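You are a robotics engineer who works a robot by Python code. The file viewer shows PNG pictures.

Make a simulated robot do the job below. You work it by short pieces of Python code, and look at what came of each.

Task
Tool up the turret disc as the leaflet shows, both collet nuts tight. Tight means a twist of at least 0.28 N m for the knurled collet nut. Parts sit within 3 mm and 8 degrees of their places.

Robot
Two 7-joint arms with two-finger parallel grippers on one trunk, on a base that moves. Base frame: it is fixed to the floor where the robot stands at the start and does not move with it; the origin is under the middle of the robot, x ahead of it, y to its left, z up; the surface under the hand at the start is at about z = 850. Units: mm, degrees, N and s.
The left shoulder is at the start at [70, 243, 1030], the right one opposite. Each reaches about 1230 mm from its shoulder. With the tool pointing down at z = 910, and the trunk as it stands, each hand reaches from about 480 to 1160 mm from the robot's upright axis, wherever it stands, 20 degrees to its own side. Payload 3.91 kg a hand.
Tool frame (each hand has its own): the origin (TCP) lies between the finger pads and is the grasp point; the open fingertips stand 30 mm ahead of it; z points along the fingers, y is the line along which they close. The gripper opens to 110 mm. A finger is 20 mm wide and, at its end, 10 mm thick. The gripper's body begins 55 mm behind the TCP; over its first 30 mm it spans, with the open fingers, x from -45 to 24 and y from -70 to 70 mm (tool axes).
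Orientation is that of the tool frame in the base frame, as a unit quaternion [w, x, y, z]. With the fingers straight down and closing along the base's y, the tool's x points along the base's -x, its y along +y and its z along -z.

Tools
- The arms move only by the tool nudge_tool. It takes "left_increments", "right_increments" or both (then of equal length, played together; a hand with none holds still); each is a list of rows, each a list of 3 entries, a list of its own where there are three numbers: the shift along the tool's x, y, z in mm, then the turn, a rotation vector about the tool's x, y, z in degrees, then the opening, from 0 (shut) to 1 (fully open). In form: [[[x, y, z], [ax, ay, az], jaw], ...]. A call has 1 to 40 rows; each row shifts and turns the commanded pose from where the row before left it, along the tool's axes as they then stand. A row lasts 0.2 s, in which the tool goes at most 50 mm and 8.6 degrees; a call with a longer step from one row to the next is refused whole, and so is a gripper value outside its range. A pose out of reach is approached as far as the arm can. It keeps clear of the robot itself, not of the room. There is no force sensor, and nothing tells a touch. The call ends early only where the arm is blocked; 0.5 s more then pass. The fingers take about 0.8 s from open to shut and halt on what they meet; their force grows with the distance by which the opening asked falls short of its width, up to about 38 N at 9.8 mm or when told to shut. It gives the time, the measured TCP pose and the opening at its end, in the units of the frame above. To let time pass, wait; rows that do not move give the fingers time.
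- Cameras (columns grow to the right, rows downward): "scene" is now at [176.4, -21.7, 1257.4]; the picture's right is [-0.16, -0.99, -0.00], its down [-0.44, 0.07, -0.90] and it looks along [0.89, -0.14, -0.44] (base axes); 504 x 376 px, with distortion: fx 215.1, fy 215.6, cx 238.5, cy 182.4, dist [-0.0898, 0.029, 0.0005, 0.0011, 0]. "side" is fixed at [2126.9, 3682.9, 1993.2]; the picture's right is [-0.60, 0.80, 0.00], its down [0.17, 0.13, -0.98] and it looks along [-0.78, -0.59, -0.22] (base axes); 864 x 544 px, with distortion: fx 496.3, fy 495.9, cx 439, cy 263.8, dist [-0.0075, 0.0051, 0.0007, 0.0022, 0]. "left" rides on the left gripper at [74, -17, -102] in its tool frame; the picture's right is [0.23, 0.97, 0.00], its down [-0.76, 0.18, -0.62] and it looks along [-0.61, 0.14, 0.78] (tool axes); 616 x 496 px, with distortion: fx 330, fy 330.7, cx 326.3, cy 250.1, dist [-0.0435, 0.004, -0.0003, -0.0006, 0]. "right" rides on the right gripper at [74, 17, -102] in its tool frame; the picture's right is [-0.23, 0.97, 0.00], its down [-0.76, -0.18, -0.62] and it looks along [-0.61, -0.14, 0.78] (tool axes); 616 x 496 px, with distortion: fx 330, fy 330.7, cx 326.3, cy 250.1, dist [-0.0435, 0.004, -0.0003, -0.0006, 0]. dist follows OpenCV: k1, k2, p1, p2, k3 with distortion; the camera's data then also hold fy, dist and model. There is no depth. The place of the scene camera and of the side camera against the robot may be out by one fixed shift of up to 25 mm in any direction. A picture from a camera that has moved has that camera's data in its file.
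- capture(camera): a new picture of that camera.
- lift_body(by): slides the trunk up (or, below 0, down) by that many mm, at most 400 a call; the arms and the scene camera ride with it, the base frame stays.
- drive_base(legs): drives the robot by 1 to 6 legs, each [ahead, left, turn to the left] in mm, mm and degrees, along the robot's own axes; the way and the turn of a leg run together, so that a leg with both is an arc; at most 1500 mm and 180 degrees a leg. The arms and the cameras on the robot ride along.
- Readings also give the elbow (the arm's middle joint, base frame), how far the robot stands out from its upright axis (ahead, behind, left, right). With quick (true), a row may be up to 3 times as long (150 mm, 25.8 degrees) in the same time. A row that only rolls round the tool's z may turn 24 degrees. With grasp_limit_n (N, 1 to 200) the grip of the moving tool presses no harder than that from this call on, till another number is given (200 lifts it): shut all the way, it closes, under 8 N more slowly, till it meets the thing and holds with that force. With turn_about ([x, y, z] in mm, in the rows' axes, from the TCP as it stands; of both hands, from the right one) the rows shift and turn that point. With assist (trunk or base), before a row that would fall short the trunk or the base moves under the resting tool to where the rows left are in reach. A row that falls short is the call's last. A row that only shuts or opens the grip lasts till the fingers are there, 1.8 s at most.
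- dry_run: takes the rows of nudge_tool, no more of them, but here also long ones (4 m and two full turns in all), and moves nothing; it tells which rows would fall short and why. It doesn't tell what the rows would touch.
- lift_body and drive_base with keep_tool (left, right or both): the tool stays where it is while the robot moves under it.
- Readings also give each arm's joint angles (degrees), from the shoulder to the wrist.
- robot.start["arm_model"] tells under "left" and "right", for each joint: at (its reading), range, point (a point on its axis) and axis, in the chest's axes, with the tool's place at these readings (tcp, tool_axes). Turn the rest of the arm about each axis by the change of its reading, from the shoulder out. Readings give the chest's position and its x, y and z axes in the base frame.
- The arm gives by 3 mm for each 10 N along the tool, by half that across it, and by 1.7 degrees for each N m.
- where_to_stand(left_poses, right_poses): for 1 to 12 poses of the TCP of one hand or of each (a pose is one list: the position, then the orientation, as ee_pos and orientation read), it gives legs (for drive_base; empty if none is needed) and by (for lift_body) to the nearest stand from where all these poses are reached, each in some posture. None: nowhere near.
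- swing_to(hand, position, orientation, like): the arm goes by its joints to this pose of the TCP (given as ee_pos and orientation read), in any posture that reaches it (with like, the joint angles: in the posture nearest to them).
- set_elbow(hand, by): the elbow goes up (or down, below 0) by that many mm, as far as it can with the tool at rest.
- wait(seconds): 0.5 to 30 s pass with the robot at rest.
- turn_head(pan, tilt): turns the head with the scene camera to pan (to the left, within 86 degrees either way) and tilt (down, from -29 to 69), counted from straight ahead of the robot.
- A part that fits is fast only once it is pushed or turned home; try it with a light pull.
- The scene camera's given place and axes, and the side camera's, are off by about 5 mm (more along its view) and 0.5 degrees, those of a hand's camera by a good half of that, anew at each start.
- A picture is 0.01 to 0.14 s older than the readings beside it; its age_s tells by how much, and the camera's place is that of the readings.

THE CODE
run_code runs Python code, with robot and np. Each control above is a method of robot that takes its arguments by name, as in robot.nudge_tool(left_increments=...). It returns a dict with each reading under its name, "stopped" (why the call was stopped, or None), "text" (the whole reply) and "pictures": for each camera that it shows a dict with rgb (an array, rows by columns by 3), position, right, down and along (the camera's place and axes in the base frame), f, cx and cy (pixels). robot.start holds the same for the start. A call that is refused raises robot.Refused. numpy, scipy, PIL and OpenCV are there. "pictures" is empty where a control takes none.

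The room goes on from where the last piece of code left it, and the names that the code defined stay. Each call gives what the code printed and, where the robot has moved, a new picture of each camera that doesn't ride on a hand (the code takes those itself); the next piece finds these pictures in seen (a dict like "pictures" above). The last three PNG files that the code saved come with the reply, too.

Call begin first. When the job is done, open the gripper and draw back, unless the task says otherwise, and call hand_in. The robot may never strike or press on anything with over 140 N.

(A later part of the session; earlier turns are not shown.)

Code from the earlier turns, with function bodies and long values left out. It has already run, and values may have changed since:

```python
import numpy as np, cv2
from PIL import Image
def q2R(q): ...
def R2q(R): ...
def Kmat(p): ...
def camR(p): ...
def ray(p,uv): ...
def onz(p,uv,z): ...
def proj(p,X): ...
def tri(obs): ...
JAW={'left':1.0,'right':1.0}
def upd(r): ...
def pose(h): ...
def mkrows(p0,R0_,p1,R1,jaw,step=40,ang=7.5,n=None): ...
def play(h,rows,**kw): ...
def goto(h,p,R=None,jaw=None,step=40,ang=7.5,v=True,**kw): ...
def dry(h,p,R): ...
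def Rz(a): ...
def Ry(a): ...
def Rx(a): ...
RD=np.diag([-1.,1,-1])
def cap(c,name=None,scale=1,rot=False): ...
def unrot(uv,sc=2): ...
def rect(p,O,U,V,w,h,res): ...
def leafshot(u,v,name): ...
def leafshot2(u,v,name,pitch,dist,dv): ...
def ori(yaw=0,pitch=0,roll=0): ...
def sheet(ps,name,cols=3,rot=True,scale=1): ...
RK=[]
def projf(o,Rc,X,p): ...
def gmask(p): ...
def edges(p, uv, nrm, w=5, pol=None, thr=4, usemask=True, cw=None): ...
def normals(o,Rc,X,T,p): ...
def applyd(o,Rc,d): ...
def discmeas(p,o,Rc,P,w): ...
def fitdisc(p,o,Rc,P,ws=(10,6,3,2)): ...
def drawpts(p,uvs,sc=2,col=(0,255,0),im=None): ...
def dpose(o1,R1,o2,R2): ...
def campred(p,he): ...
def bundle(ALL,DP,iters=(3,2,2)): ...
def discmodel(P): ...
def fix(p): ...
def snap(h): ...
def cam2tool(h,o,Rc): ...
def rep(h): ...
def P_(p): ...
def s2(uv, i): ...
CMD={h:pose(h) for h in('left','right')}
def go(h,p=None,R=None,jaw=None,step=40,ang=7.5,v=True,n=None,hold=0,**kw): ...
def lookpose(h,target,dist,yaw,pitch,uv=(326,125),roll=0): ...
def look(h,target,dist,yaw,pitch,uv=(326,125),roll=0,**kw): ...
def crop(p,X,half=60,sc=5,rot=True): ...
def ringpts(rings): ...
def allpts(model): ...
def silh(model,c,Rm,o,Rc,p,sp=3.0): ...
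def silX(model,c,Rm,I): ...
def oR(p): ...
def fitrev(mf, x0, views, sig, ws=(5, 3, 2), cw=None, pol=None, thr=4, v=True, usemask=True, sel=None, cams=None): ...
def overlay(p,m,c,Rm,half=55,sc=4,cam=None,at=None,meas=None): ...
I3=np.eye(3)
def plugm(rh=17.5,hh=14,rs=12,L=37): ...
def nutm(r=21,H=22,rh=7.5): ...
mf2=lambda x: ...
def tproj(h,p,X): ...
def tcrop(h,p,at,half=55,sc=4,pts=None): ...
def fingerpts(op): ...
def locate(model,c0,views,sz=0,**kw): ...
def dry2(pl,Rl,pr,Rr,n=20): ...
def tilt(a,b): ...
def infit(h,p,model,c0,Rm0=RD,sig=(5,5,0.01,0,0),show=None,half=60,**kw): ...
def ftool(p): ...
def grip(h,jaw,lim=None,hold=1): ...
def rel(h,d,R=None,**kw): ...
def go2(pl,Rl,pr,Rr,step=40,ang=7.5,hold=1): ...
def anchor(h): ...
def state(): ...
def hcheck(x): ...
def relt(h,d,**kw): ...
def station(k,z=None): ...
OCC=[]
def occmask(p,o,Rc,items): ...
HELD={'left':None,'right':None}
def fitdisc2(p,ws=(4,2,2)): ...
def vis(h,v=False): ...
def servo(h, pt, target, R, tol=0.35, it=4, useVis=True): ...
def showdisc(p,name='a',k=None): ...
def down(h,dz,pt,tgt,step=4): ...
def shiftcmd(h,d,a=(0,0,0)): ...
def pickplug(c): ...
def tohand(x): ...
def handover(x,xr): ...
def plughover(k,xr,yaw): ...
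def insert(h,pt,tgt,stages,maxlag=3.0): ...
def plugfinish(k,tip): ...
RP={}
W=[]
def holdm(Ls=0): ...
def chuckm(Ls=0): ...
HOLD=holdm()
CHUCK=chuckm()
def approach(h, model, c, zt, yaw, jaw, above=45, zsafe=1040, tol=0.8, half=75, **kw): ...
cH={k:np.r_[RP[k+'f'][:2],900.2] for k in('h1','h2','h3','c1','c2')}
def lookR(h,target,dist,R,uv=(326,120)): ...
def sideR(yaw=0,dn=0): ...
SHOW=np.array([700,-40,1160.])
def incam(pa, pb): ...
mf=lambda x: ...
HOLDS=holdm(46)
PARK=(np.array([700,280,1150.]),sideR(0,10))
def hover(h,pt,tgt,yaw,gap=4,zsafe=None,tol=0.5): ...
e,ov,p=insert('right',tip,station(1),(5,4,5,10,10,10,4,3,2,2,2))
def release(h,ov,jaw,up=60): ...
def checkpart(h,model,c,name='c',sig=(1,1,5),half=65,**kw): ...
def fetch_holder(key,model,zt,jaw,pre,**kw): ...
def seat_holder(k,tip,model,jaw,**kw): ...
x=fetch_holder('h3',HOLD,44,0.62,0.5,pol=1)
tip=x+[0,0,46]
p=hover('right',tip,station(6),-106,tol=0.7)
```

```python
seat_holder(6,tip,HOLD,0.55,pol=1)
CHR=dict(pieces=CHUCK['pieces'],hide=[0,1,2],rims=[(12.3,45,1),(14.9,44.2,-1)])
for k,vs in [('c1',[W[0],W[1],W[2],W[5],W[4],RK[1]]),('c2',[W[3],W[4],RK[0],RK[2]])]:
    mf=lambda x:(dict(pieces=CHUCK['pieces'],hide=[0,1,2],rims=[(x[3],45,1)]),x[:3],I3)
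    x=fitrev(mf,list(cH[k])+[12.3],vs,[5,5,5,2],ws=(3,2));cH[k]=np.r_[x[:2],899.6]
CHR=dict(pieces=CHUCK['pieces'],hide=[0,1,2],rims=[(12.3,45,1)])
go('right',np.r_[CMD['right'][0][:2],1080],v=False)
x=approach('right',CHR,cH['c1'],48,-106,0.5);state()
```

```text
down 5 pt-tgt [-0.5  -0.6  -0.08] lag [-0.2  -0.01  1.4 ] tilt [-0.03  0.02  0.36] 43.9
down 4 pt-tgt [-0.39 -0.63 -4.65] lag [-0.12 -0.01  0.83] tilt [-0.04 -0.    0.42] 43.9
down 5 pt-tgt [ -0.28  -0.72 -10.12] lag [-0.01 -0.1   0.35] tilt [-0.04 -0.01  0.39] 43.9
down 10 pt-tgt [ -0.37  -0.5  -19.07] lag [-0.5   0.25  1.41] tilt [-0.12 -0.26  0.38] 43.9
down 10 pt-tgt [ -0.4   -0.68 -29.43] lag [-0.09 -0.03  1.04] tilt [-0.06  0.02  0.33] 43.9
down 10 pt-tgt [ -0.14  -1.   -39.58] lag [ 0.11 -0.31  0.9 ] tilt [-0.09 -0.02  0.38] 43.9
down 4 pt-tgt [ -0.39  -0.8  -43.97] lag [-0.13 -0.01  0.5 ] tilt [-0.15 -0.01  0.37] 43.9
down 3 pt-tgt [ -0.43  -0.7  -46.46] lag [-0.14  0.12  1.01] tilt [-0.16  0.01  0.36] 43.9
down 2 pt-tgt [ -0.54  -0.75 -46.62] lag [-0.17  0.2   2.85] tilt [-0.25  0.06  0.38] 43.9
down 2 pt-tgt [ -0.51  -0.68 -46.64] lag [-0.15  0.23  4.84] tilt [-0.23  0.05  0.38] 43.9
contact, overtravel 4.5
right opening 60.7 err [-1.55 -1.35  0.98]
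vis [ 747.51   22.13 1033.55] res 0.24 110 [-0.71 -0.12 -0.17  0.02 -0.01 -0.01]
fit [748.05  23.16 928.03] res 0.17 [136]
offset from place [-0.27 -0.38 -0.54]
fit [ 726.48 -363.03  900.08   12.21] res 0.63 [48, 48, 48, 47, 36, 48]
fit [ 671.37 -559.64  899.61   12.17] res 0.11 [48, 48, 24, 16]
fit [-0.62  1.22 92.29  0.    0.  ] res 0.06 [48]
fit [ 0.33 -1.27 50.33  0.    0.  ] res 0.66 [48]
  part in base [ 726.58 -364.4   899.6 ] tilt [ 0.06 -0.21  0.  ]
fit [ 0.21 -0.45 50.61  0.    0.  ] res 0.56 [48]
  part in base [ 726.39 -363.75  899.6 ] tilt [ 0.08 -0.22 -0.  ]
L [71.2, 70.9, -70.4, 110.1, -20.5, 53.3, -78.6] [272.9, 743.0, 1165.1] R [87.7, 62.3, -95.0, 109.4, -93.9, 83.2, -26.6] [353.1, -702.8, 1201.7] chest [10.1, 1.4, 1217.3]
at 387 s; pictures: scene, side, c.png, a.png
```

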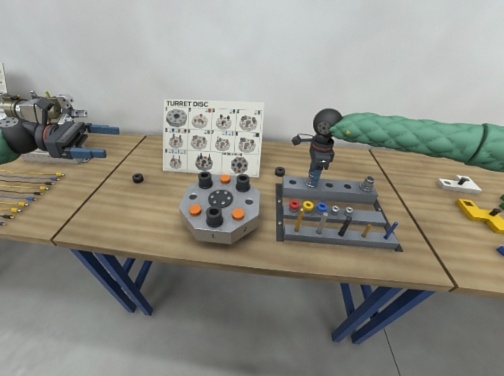

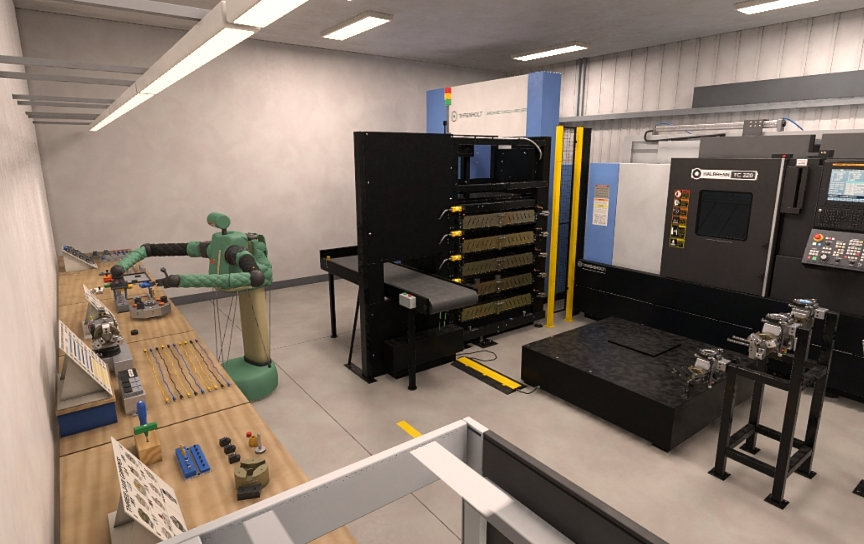

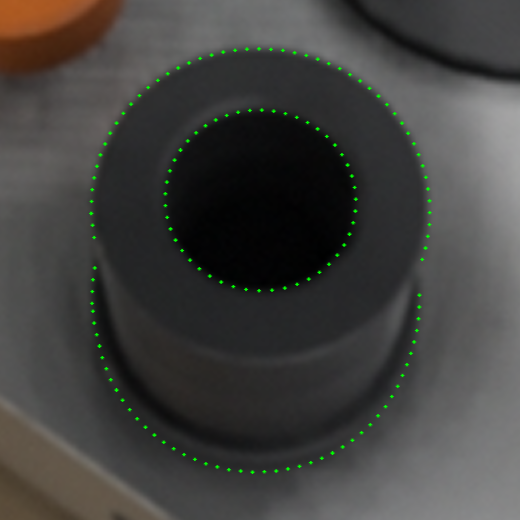

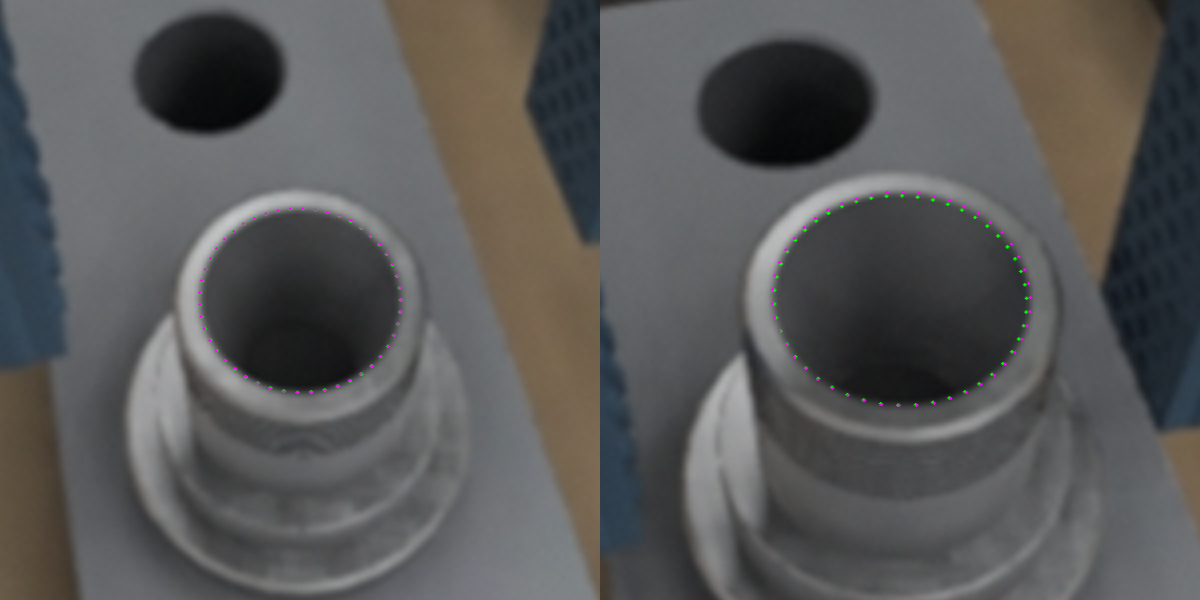

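```python
def liftout(model,x,pre,h='right',ups=(20,55,75),full=200,**kw):
    grip(h,pre);grip(h,0,15);grip(h,0,full)
    p=snap(h);x=infit(h,p,model,x[:3],half=75,**kw)
    rel(h,[0,0,ups[0]],step=5,hold=1,v=False);rel(h,[0,0,ups[1]],step=10,hold=1,v=False);rel(h,[0,0,ups[2]],v=False)
    p=snap(h);x2=infit(h,p,model,x[:3],half=85,sig=(5,5,5,0,0),show='b',**kw)
    return x[:3],x2[:3]
def showleft(zpart=45,yaw=0):
    WL=lookR('left',SHOW-[0,0,zpart],235,sideR(0,-5),uv=(326,100))
    go('right',SHOW,ori(yaw),v=False)
    go('left',*WL,hold=2,v=False)
    return snap('left'),snap('right')
x,x2=liftout(CHR,x,0.38)
pl,pr=showleft()
cl=incam(pl,pr)
def chuckv(rn,H,Ls,h2,r2):
    return dict(pieces=[[(24.3,0),(25,.7),(25,7.3),(24.3,8)],[(r2,8),(r2,h2-.7),(r2-.7,h2)],[(rn,h2),(rn,H-1),(rn-1,H)],[(11,-Ls),(12.5,-Ls+1.5),(12.5,0)]])
mf=lambda x:(chuckv(*x[5:]),x[:3],tilt(x[3],x[4])@RD)
xs=fitrev(mf,[0,0.4,50,0,0,15,45,46,16,20],[pl],[3,0.5,3,0.5,3,2,3,8,3,2],cams=[cl],ws=(6,4,2))
Image.fromarray(overlay(pl,*mf(xs),cam=cl,half=90,meas=fitrev.M[0])[::-1,::-1]).save('a.png')
go('left',*PARK,v=False)
```

```text
right opening 42.1 err [-0.48 -1.27  1.59]
right opening 31.1 err [-0.58 -0.97  2.09]
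right opening 30.9 err [-0.58 -0.87  2.09]
fit [ 0.52  0.27 50.61  0.    0.  ] res 0.43 [48]
fit [ 1.46  0.56 49.06  0.    0.  ] res 0.06 [48]
fit [ 0.49  0.3  51.22  0.78  0.37 15.52 44.16 46.64 17.06 20.11] res 0.16 [119]
at 402 s; pictures: scene, side, b.png, a.png
```

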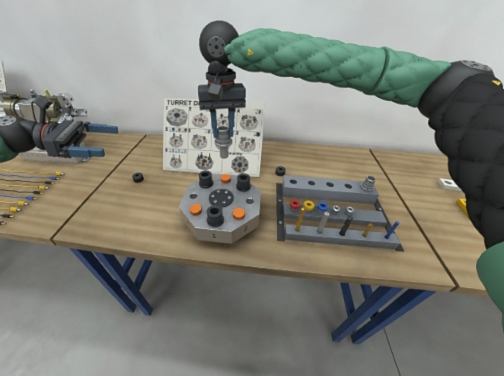

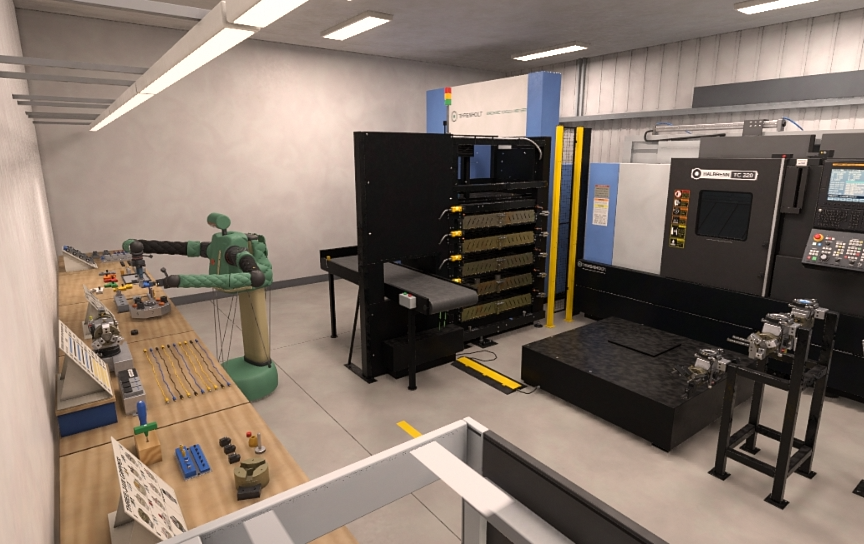

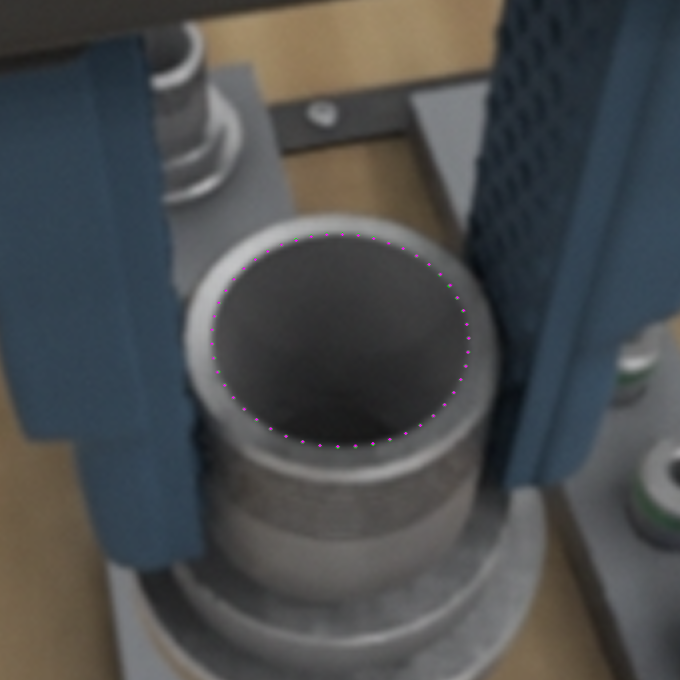

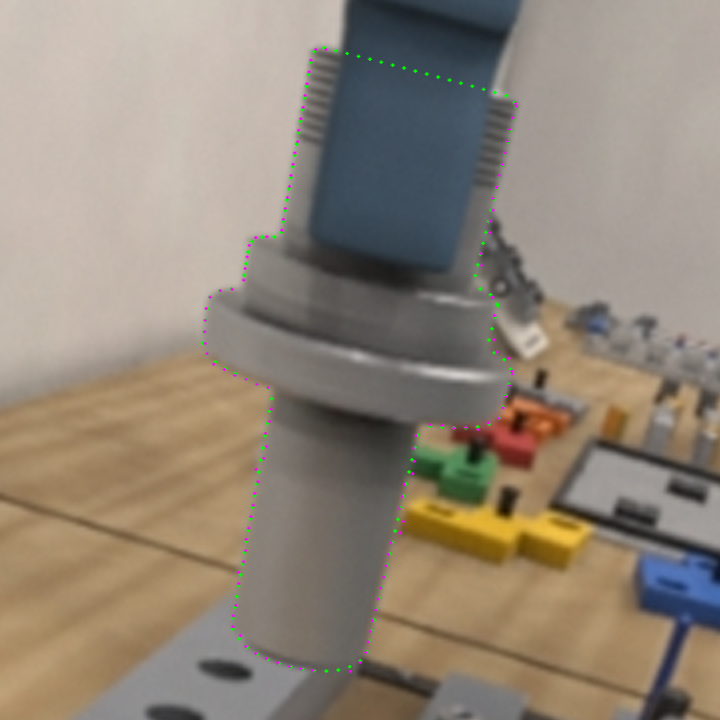

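```python
CHUCK=chuckv(15.6,45,46,17,20);CHS=CHUCK;CHUCK=dict(pieces=CHS['pieces'][:3]);CHR=dict(pieces=CHUCK['pieces'],hide=[0,1,2],rims=[(12.4,45,1)])
xc=np.array([0.7,0.35,50.2]);HELD['right']=(CHS,xc,RD);tip=xc+[0,0,46]
p=hover('right',tip,station(7),-16,tol=0.7)
e,ov,p=insert('right',tip,station(7),(5,4,5,10,10,10,4,3,2,2,2))
```

```text
servo err [-0.4   0.27 -0.4 ] [-0.12  0.03 -0.2 ]
L [72.1, 71.0, -71.2, 110.0, -20.6, 53.7, -78.4] [272.6, 741.2, 1166.4] R [92.1, 24.0, -91.6, 106.4, -89.0, 88.4, -81.8] [575.2, -428.1, 1233.8] chest [12.4, 3.3, 1218.7]
down 5 pt-tgt [ 0.4  -0.15 -0.38] lag [-1.76 -0.27  1.35] tilt [ 0.12 -0.01  0.2 ] 30.9
down 4 pt-tgt [ 0.86 -0.58 -4.53] lag [-1.19 -0.77  1.2 ] tilt [0.15 0.05 0.22] 30.9
down 5 pt-tgt [  1.07  -0.76 -10.15] lag [-1.24 -1.08  0.59] tilt [ 0.24 -0.1   0.19] 30.9
down 10 pt-tgt [  1.16  -0.62 -19.75] lag [-0.46 -0.82  0.98] tilt [0.16 0.31 0.2 ] 30.9
down 10 pt-tgt [  1.19  -0.52 -29.82] lag [-0.89 -0.57  0.92] tilt [0.08 0.04 0.22] 30.9
down 10 pt-tgt [  1.17  -0.6  -39.95] lag [-1.08 -0.78  0.78] tilt [ 0.15 -0.06  0.2 ] 30.9
down 4 pt-tgt [  1.    -0.25 -43.63] lag [-1.18 -0.37  1.1 ] tilt [ 0.11 -0.02  0.25] 30.9
down 3 pt-tgt [  1.12  -0.18 -46.24] lag [-0.82 -0.23  1.5 ] tilt [0.08 0.12 0.22] 30.9
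down 2 pt-tgt [  1.1   -0.17 -46.64] lag [-0.85 -0.2   3.09] tilt [0.06 0.12 0.22] 30.9
down 2 pt-tgt [  1.22  -0.18 -46.67] lag [-0.94 -0.14  5.06] tilt [ 0.02 -0.01  0.21] 30.9
contact, overtravel 3.9
at 415 s; pictures: scene, side, a.png
```

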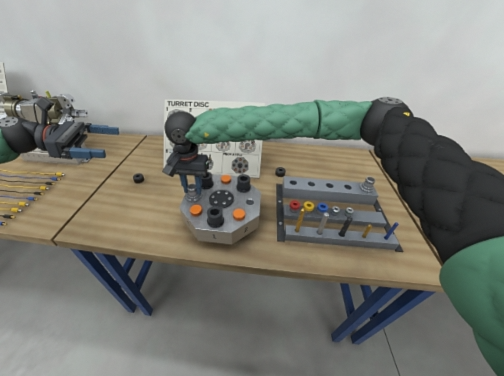

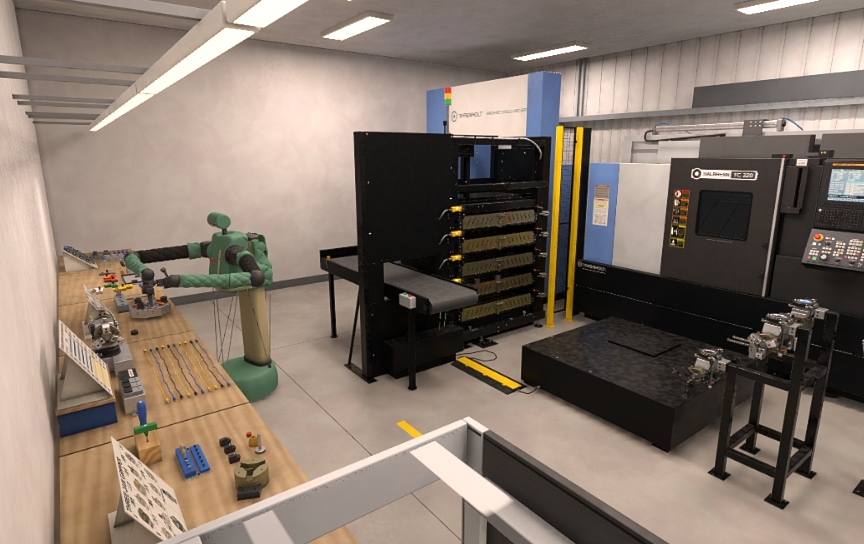

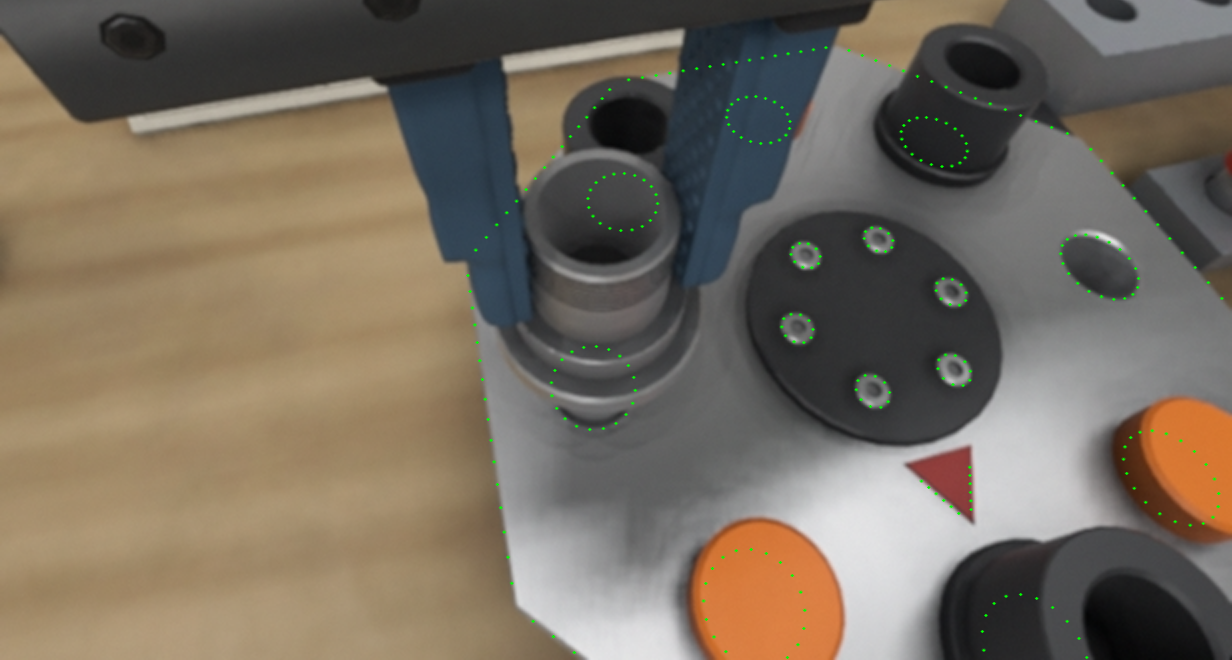

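```python
for dz in(-ov,-2.5,6.5):
    e,lag,p=down('right',dz,tip,station(7),step=3)
release('right',4,0.42);OCC.append((CHUCK,station(7),I3))
checkpart('right',CHR,station(7))
go('right',np.r_[CMD['right'][0][:2],1080],v=False)
x=approach('right',CHR,cH['c2']+[0,0,0.7],48,-106,0.5);state()
x,x2=liftout(CHR,x,0.38)
```

```text
down -3.9231230166666364 pt-tgt [  1.04  -0.14 -46.65] lag [-0.93 -0.34  1.16] tilt [0.16 0.1  0.33] 30.9
down -2.5 pt-tgt [  1.05  -0.59 -44.47] lag [-0.71 -0.71  0.83] tilt [0.12 0.23 0.12] 30.9
down 6.5 pt-tgt [  1.    -0.32 -46.69] lag [-1.31 -0.49  5.12] tilt [ 0.15 -0.1   0.33] 30.9
right opening 45.9 err [-0.6  -2.33  2.44]
vis [ 694.44   65.92 1037.34] res 0.28 123 [ 0.83  0.31  0.52 -0.03  0.05  0.02]
fit [693.26  66.94 927.57] res 0.04 [48]
offset from place [ 0.49 -0.39 -1.  ]
fit [ 0.67 -0.82 95.91  0.    0.  ] res 0.15 [48]
fit [-1.02 -0.66 46.12  0.    0.  ] res 0.04 [48]
  part in base [ 670.62 -559.88  900.29] tilt [ 0.29 -0.12  0.11]
L [72.1, 70.9, -71.7, 109.5, -20.2, 54.0, -79.0] [273.7, 743.0, 1167.6] R [85.6, 78.7, -93.5, 107.3, -93.1, 82.2, -45.3] [209.5, -765.0, 1206.3] chest [8.8, -0.4, 1219.4]
right opening 41.7 err [ 0.63 -1.03  0.41]
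right opening 31.1 err [0.73 1.47 1.01]
right opening 30.9 err [0.73 1.47 1.01]
fit [-1.08  0.53 46.12  0.    0.  ] res 0.18 [48]
fit [-1.5  0.4 46.8  0.   0. ] res 0.06 [48]
at 435 s; pictures: scene, side, c.png, a.png, b.png
```

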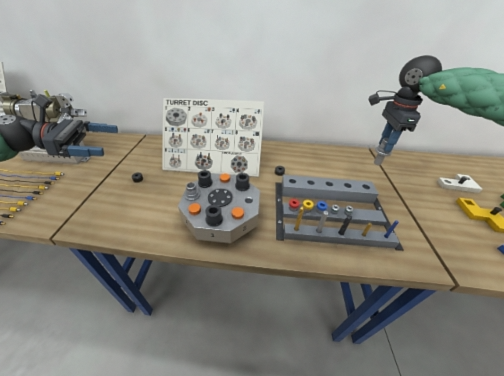

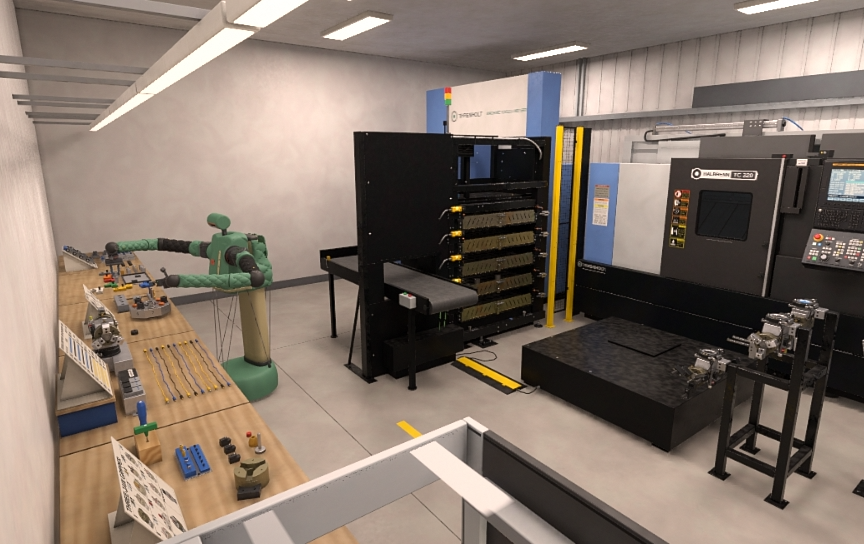

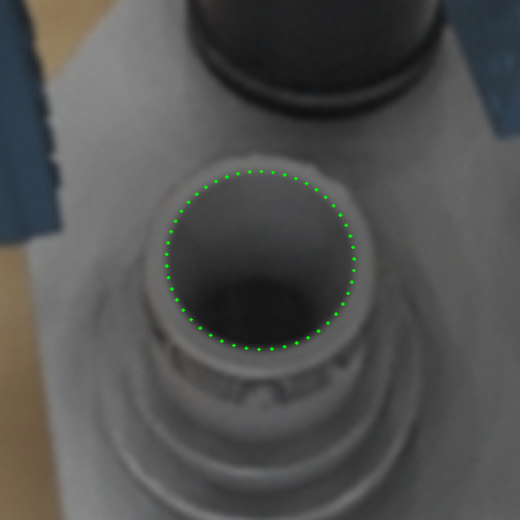

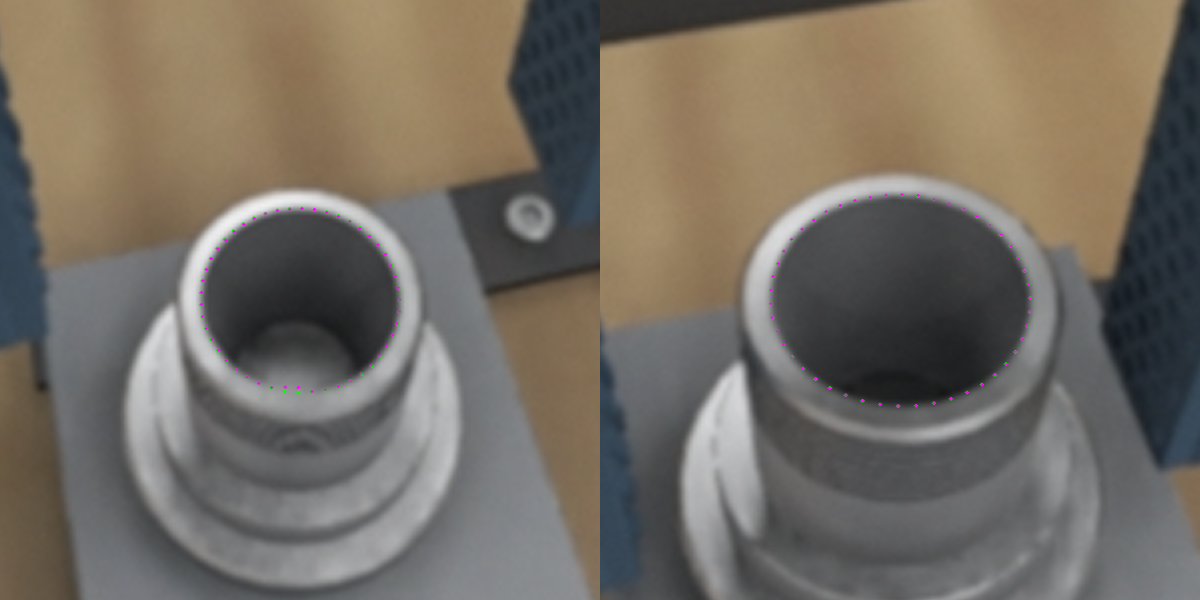

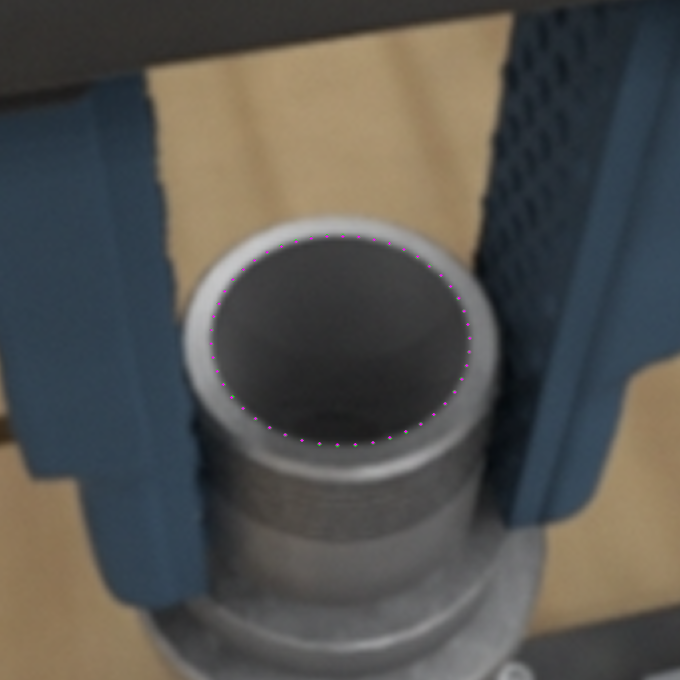

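```python
CHR=dict(pieces=CHUCK['pieces'],hide=[0,1,2],rims=[(12.33,45,1)])
xc=np.array([-1.1,0.45,46.2]);HELD['right']=(CHS,xc,RD);tip=xc+[0,0,46]
p=hover('right',tip,station(3),-16,tol=0.7)
seat_holder(3,tip,CHR,0.42)
```

```text
servo err [-1.    0.86  0.73] [-0.17  0.1  -0.1 ]
 servo err [ 0.49  0.5  -0.32] [-0.1   0.11 -0.03]
 servo err [ 0.   -0.67  0.7 ] [-0.12  0.13 -0.09]
L [70.7, 70.9, -69.4, 109.8, -21.1, 54.2, -77.7] [272.6, 743.5, 1158.9] R [88.1, 43.9, -87.3, 121.4, -91.0, 91.6, -86.7] [483.3, -589.8, 1201.7] chest [10.5, 2.3, 1216.1]
down 5 pt-tgt [-0.03  0.22 -1.83] lag [ 0.95 -1.38  0.46] tilt [ 0.08 -0.15  0.1 ] 30.9
down 4 pt-tgt [-0.24  0.29 -5.5 ] lag [ 0.81 -1.26  0.79] tilt [ 0.04 -0.11  0.11] 30.9
down 5 pt-tgt [  0.35   0.11 -10.47] lag [ 1.36 -1.52  0.82] tilt [ 0.1  -0.13  0.11] 30.9
down 10 pt-tgt [  0.01   0.13 -19.34] lag [ 1.14 -1.44  1.96] tilt [ 0.06 -0.06  0.12] 30.9
down 10 pt-tgt [ -0.07   0.16 -29.42] lag [ 0.99 -1.43  1.87] tilt [ 0.07 -0.1   0.1 ] 30.9
down 10 pt-tgt [ -0.08  -0.24 -40.31] lag [ 0.96 -1.97  0.98] tilt [ 0.16 -0.11  0.1 ] 30.9
down 4 pt-tgt [ -0.18  -0.06 -44.4 ] lag [ 0.84 -1.64  0.89] tilt [ 0.06 -0.13  0.11] 30.9
down 3 pt-tgt [ -0.17  -0.04 -46.08] lag [ 0.74 -1.47  2.2 ] tilt [-0.03 -0.19  0.11] 30.9
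down 2 pt-tgt [ -0.14  -0.24 -46.1 ] lag [ 0.75 -1.78  4.19] tilt [ 0.04 -0.21  0.18] 30.9
contact, overtravel 3.6
right opening 45.8 err [ 0.8  -0.49  0.64]
vis [ 640.8  -110.84 1034.82] res 0.17 100 [ 0.25 -0.08  0.26 -0.01  0.01  0.  ]
fit [ 642.78 -110.88  928.46] res 0.07 [48]
offset from place [ 0.18 -0.33 -0.11]
at 454 s; pictures: scene, side, a.png, c.png
```

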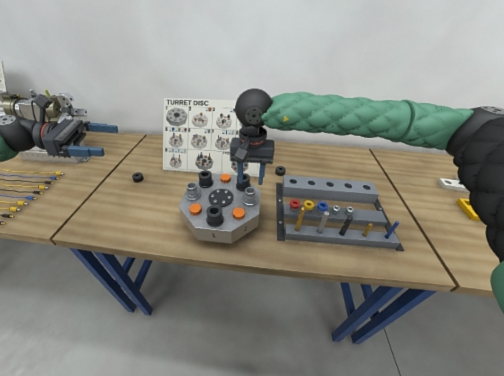

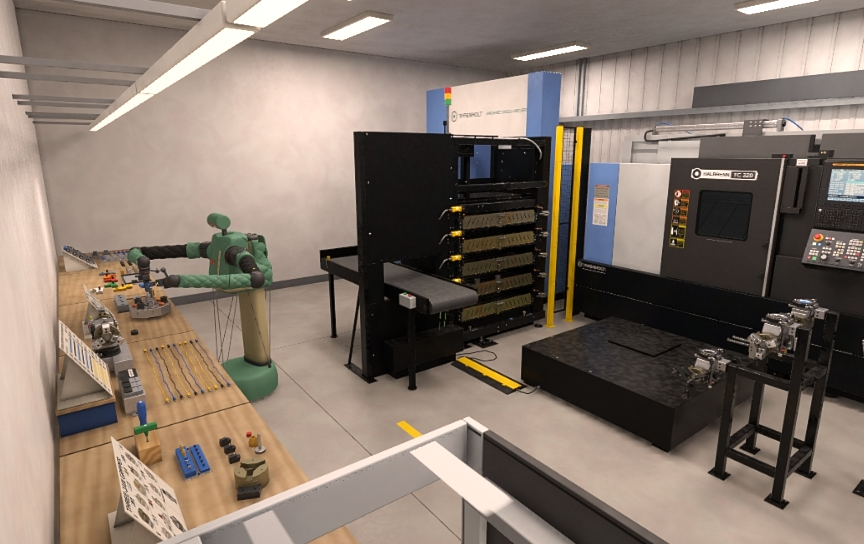

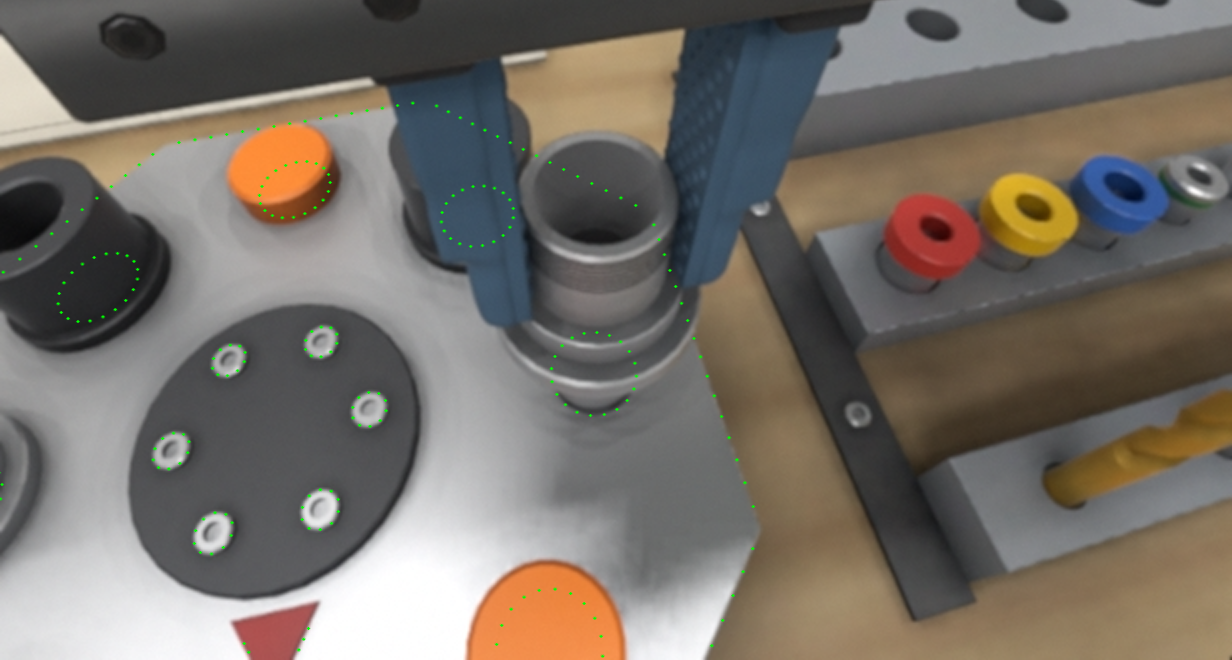

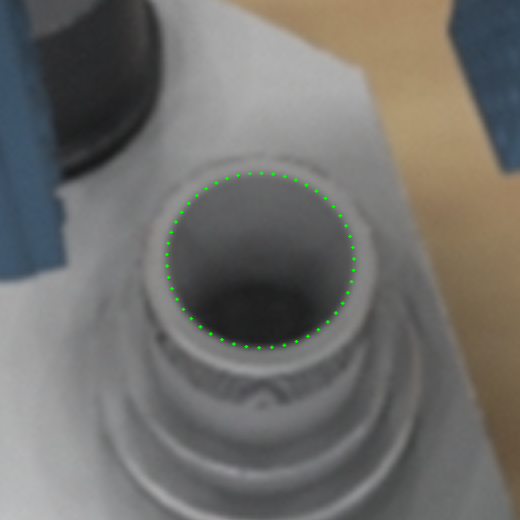

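```python
go('right',np.r_[CMD['right'][0][:2],1080],v=False)
JAW['right']=0.9
W2=[]
for tg,d,yaw,pit in [(RP['red'],240,-106,0),(RP['yel'],260,-200,20),(RP['k1'],230,-196,0),([500,-370,900],280,-196,25),([540,-250,900],290,-150,15),([490,-440,900],280,-106,0)]:
    q,R=lookpose('right',tg,d,yaw,pit);print(q);assert q[2]>1025
    W2.append(look('right',tg,d,yaw,pit));state()
sheet([p['rgb'][:330][::-1,::-1] for p in W2],'a',cols=2,scale=1.4)
```

```text
[ 630.43 -261.17 1030.19]
right at [ 632.4 -264.  1033.4] err [ 1.97 -2.83  3.21] ang [ 0.    0.   -0.01] open 98.7
L [71.2, 70.8, -69.3, 109.6, -21.1, 54.4, -77.2] [272.5, 742.5, 1155.4] R [91.1, 60.5, -89.1, 124.3, -88.9, 91.0, -10.1] [365.5, -694.5, 1215.1] chest [8.8, 1.4, 1209.7]
[ 676.73 -324.85 1037.91]
right at [ 679.3 -326.6 1040.3] err [ 2.57 -1.75  2.39] ang [-0.07  0.12  0.25] open 98.7
L [69.2, 70.7, -68.1, 109.7, -21.6, 54.3, -77.8] [269.9, 743.5, 1159.3] R [91.2, 60.5, -91.2, 108.6, -71.2, 97.0, 68.9] [367.8, -694.9, 1226.9] chest [10.8, 0.5, 1220.1]
[ 596.88 -391.64 1014.76]
Traceback (most recent call last):
  File "code61", line 6, in <module>
    q,R=lookpose('right',tg,d,yaw,pit);print(q);assert q[2]>1025
                                                       ^^^^^^^^^
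AssertionError
at 461 s; pictures: scene, side
```

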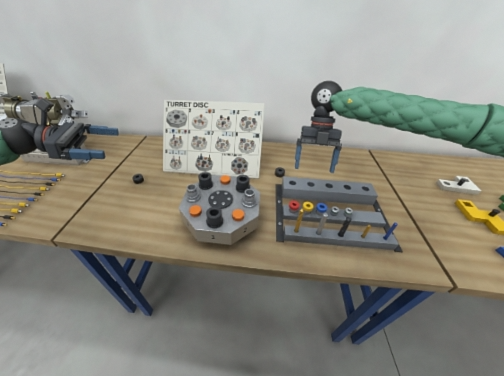

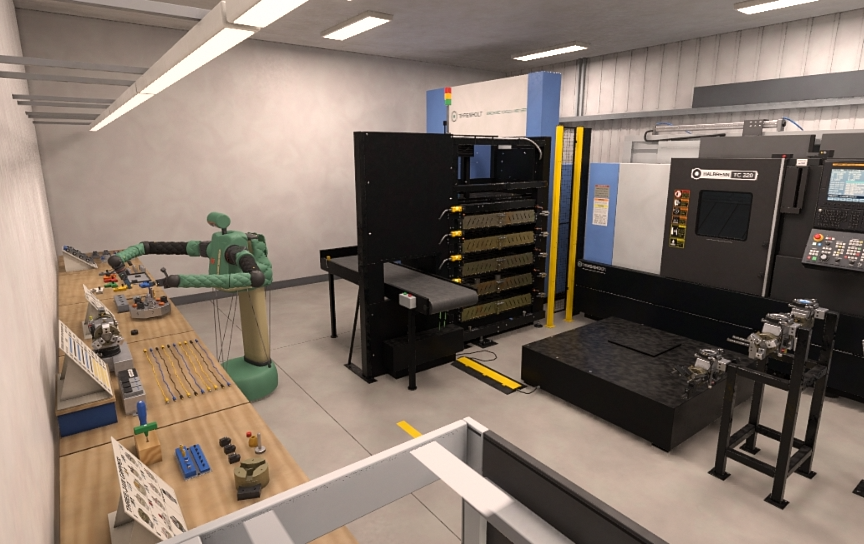

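```python
for tg,d,yaw,pit in [(RP['k1'],245,-196,0),([500,-370,900],290,-196,25),([540,-250,900],290,-150,15),([490,-440,900],280,-106,0)]:
    q,R=lookpose('right',tg,d,yaw,pit);print(q);assert q[2]>1025
    W2.append(look('right',tg,d,yaw,pit));state()
sheet([p['rgb'][:330][::-1,::-1] for p in W2],'a',cols=2,scale=1.4)
```

```text
[ 600.92 -393.84 1029.04]
right at [ 603.7 -397.  1032.7] err [ 2.78 -3.16  3.66] ang [-0.13 -0.1   0.37] open 98.7
L [69.2, 70.6, -68.2, 109.5, -21.6, 54.4, -77.8] [274.8, 737.4, 1160.5] R [91.0, 75.1, -90.4, 125.3, -90.0, 90.1, 65.9] [243.3, -755.5, 1224.3] chest [9.0, 0.9, 1220.2]
[ 585.81 -393.48 1051.78]
right at [ 586.4 -394.3 1052.7] err [ 0.59 -0.82  0.92] ang [ 0.1  -0.31  0.2 ] open 98.7
L [67.9, 70.5, -67.1, 109.5, -22.1, 54.5, -77.8] [275.9, 742.0, 1161.2] R [90.2, 71.7, -89.5, 116.7, -67.9, 101.9, 63.3] [276.3, -742.7, 1225.4] chest [9.6, -0.1, 1225.4]
[ 592.5  -218.44 1064.93]
right at [ 593.  -219.3 1066.9] err [ 0.5  -0.86  1.97] ang [-0.21  0.16 -0.18] open 98.7
L [69.5, 70.7, -67.4, 109.7, -21.8, 54.5, -76.7] [271.8, 740.4, 1151.5] R [92.6, 53.2, -87.7, 123.6, -76.7, 104.0, 42.1] [424.4, -653.2, 1228.5] chest [9.3, 3.2, 1211.1]
[ 492.04 -426.56 1065.64]
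right at [ 493.  -427.6 1067.6] err [ 0.96 -1.04  1.96] ang [-0.09 -0.07  0.06] open 98.7
L [69.6, 70.4, -67.2, 109.4, -21.9, 54.8, -76.3] [277.1, 740.4, 1146.6] R [92.8, 87.1, -85.4, 136.3, -84.9, 94.9, -24.7] [134.0, -780.5, 1216.5] chest [8.3, -0.1, 1207.9]
at 470 s; pictures: scene, side, a.png
```

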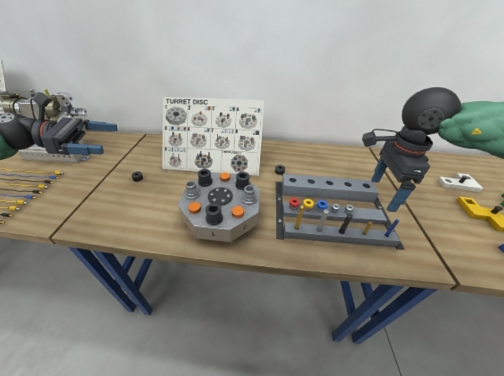

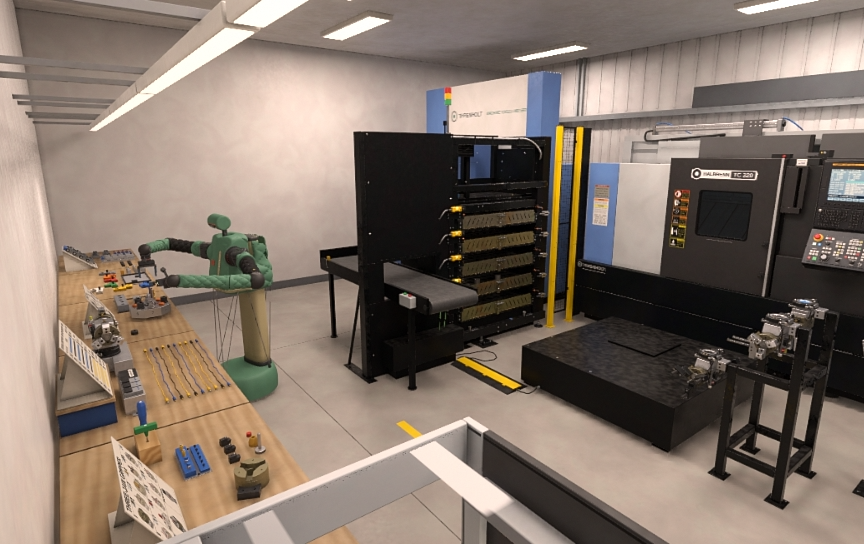

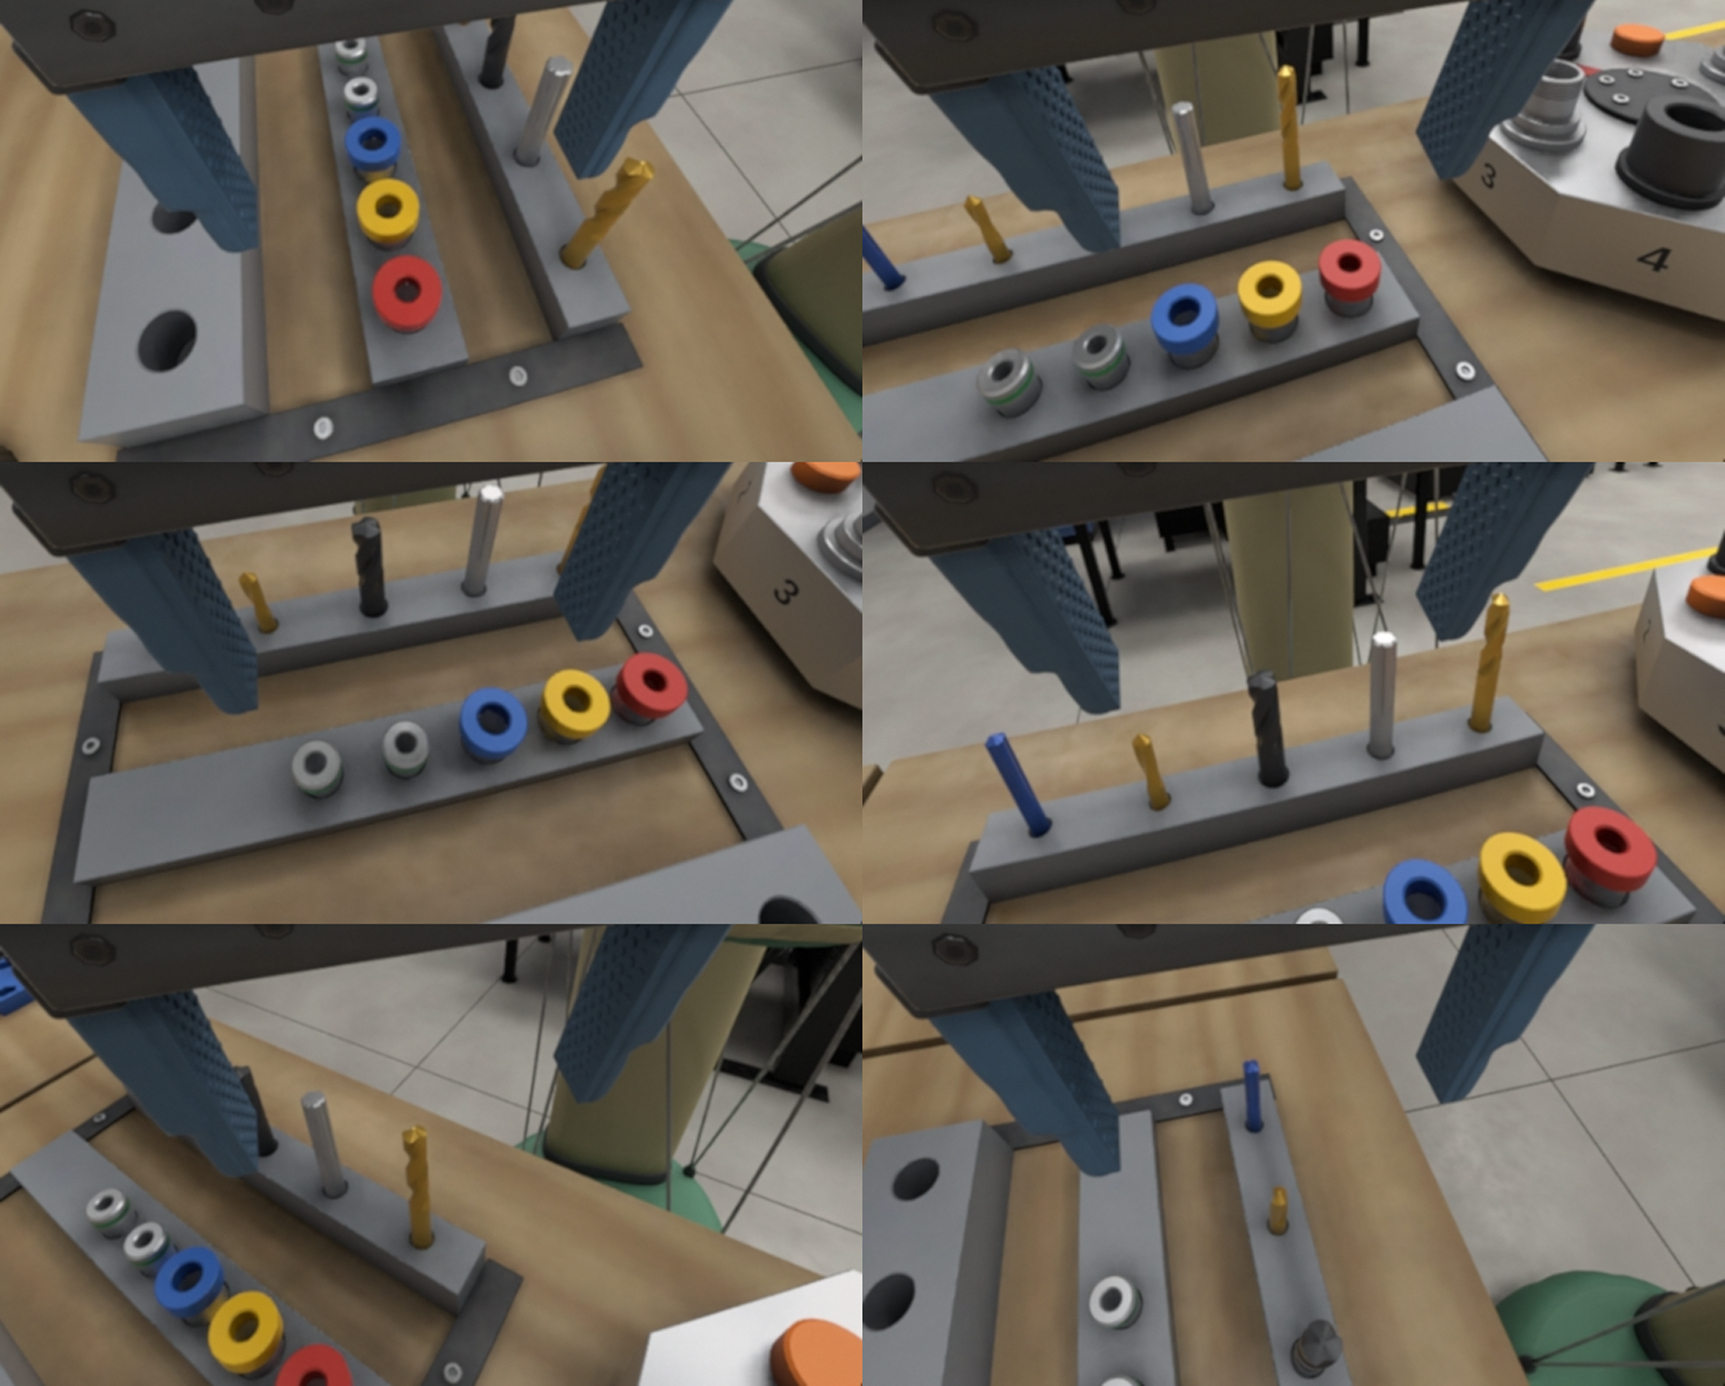

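```python
CW=dict(red=[-0.7,0.35,0.35],yel=[-0.5,-0.3,0.8],blu=[0.7,0,-0.7])
def slvm(r=17,hh=11,ri=0,L=0,rs=12):
    pc=[[(r-.8,-hh),(r,-hh+.8),(r,-.8),(r-.8,0)]]
    if L: pc.append([(rs-1.2,-L),(rs,-L+1.2),(rs,-hh)])
    return dict(pieces=pc,rims=[(ri,-0.5,1)] if ri else [])
ims=[];cS={}
for k,ri in [('red',6),('yel',7),('blu',8)]:
    vs=[W2[0],W2[1],W2[2],W2[3],W[2],W[5],RK[1],RK[2]]
    if k=='red': vs=vs[:5]+vs[6:]
    mf=lambda x:(slvm(*x[3:]),x[:3],I3)
    x=fitrev(mf,list(RP[k])+[17,11,ri],vs,[5,5,5,3,3,3],cw=CW[k],usemask=k!='blu');cS[k]=x
    ims+=[overlay(p,*mf(x),meas=m,half=45,sc=4) for p,m in list(zip(vs,fitrev.M))[:4]]
sheet(ims,'a',cols=4)
def s3(u): # sheet coords (1.4x, 2 cols, 330 rows, rotated)
    x,y=u[0]/1.4,u[1]/1.4;i=int(y//330)*2+int(x//616)
    return P_(W2[i]),np.array([615-(x%616),329-(y%330)])
TT={}
for k,l in dict(dr=[(639,168),(1287,70),(1500,598),(415,1133)],drb=[(573,258),(1293,183),(1480,724),(422,1240)],rm=[(558,65),(1183,108),(490,492),(1384,637),(315,1100)],rmb=[(527,158),(1203,207),(474,589),(1381,751),(335,1189)],em=[(367,526),(1263,679),(1320,1342)],emb=[(491,80),(373,608),(1273,776)],cd=[(974,199),(248,576),(1143,738),(1280,1193)],cdb=[(1002,256),(267,625),(1160,802),(1278,1226)],tap=[(996,739),(1252,1066)],tapb=[(894,281),(1040,827),(1255,1127)]).items():
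    X,e=tri([s3(u) for u in l]);TT[k]=X;print(k,X,np.abs(e).max())
```

```text
fit [ 634.89 -264.28  902.91   17.15   11.53    6.33] res 0.52 [80, 61, 73, 90, 109, 75, 42]
fit [ 622.28 -308.44  902.6    16.96   11.18    7.24] res 0.45 [72, 64, 76, 104, 110, 118, 77, 52]
fit [ 609.7  -352.99  902.5    16.9    10.93    8.4 ] res 0.52 [66, 61, 97, 84, 96, 96, 99, 51]
dr [ 543.72 -239.92  977.07] 0.8
drb [ 543.9  -239.84  882.8 ] 1.5
rm [ 524.32 -305.79  965.95] 1.9
rmb [ 524.84 -305.85  881.43] 1.4
em [ 506.12 -370.95  956.47] 1.4
emb [ 505.3  -372.3   880.97] 1.1
cd [ 486.2  -436.62  931.92] 1.5
cdb [ 486.84 -437.39  881.47] 3.2
tap [ 467.51 -502.56  950.29] 0.4
tapb [ 468.91 -502.26  882.24] 3.0
at 470 s; pictures: a.png
```

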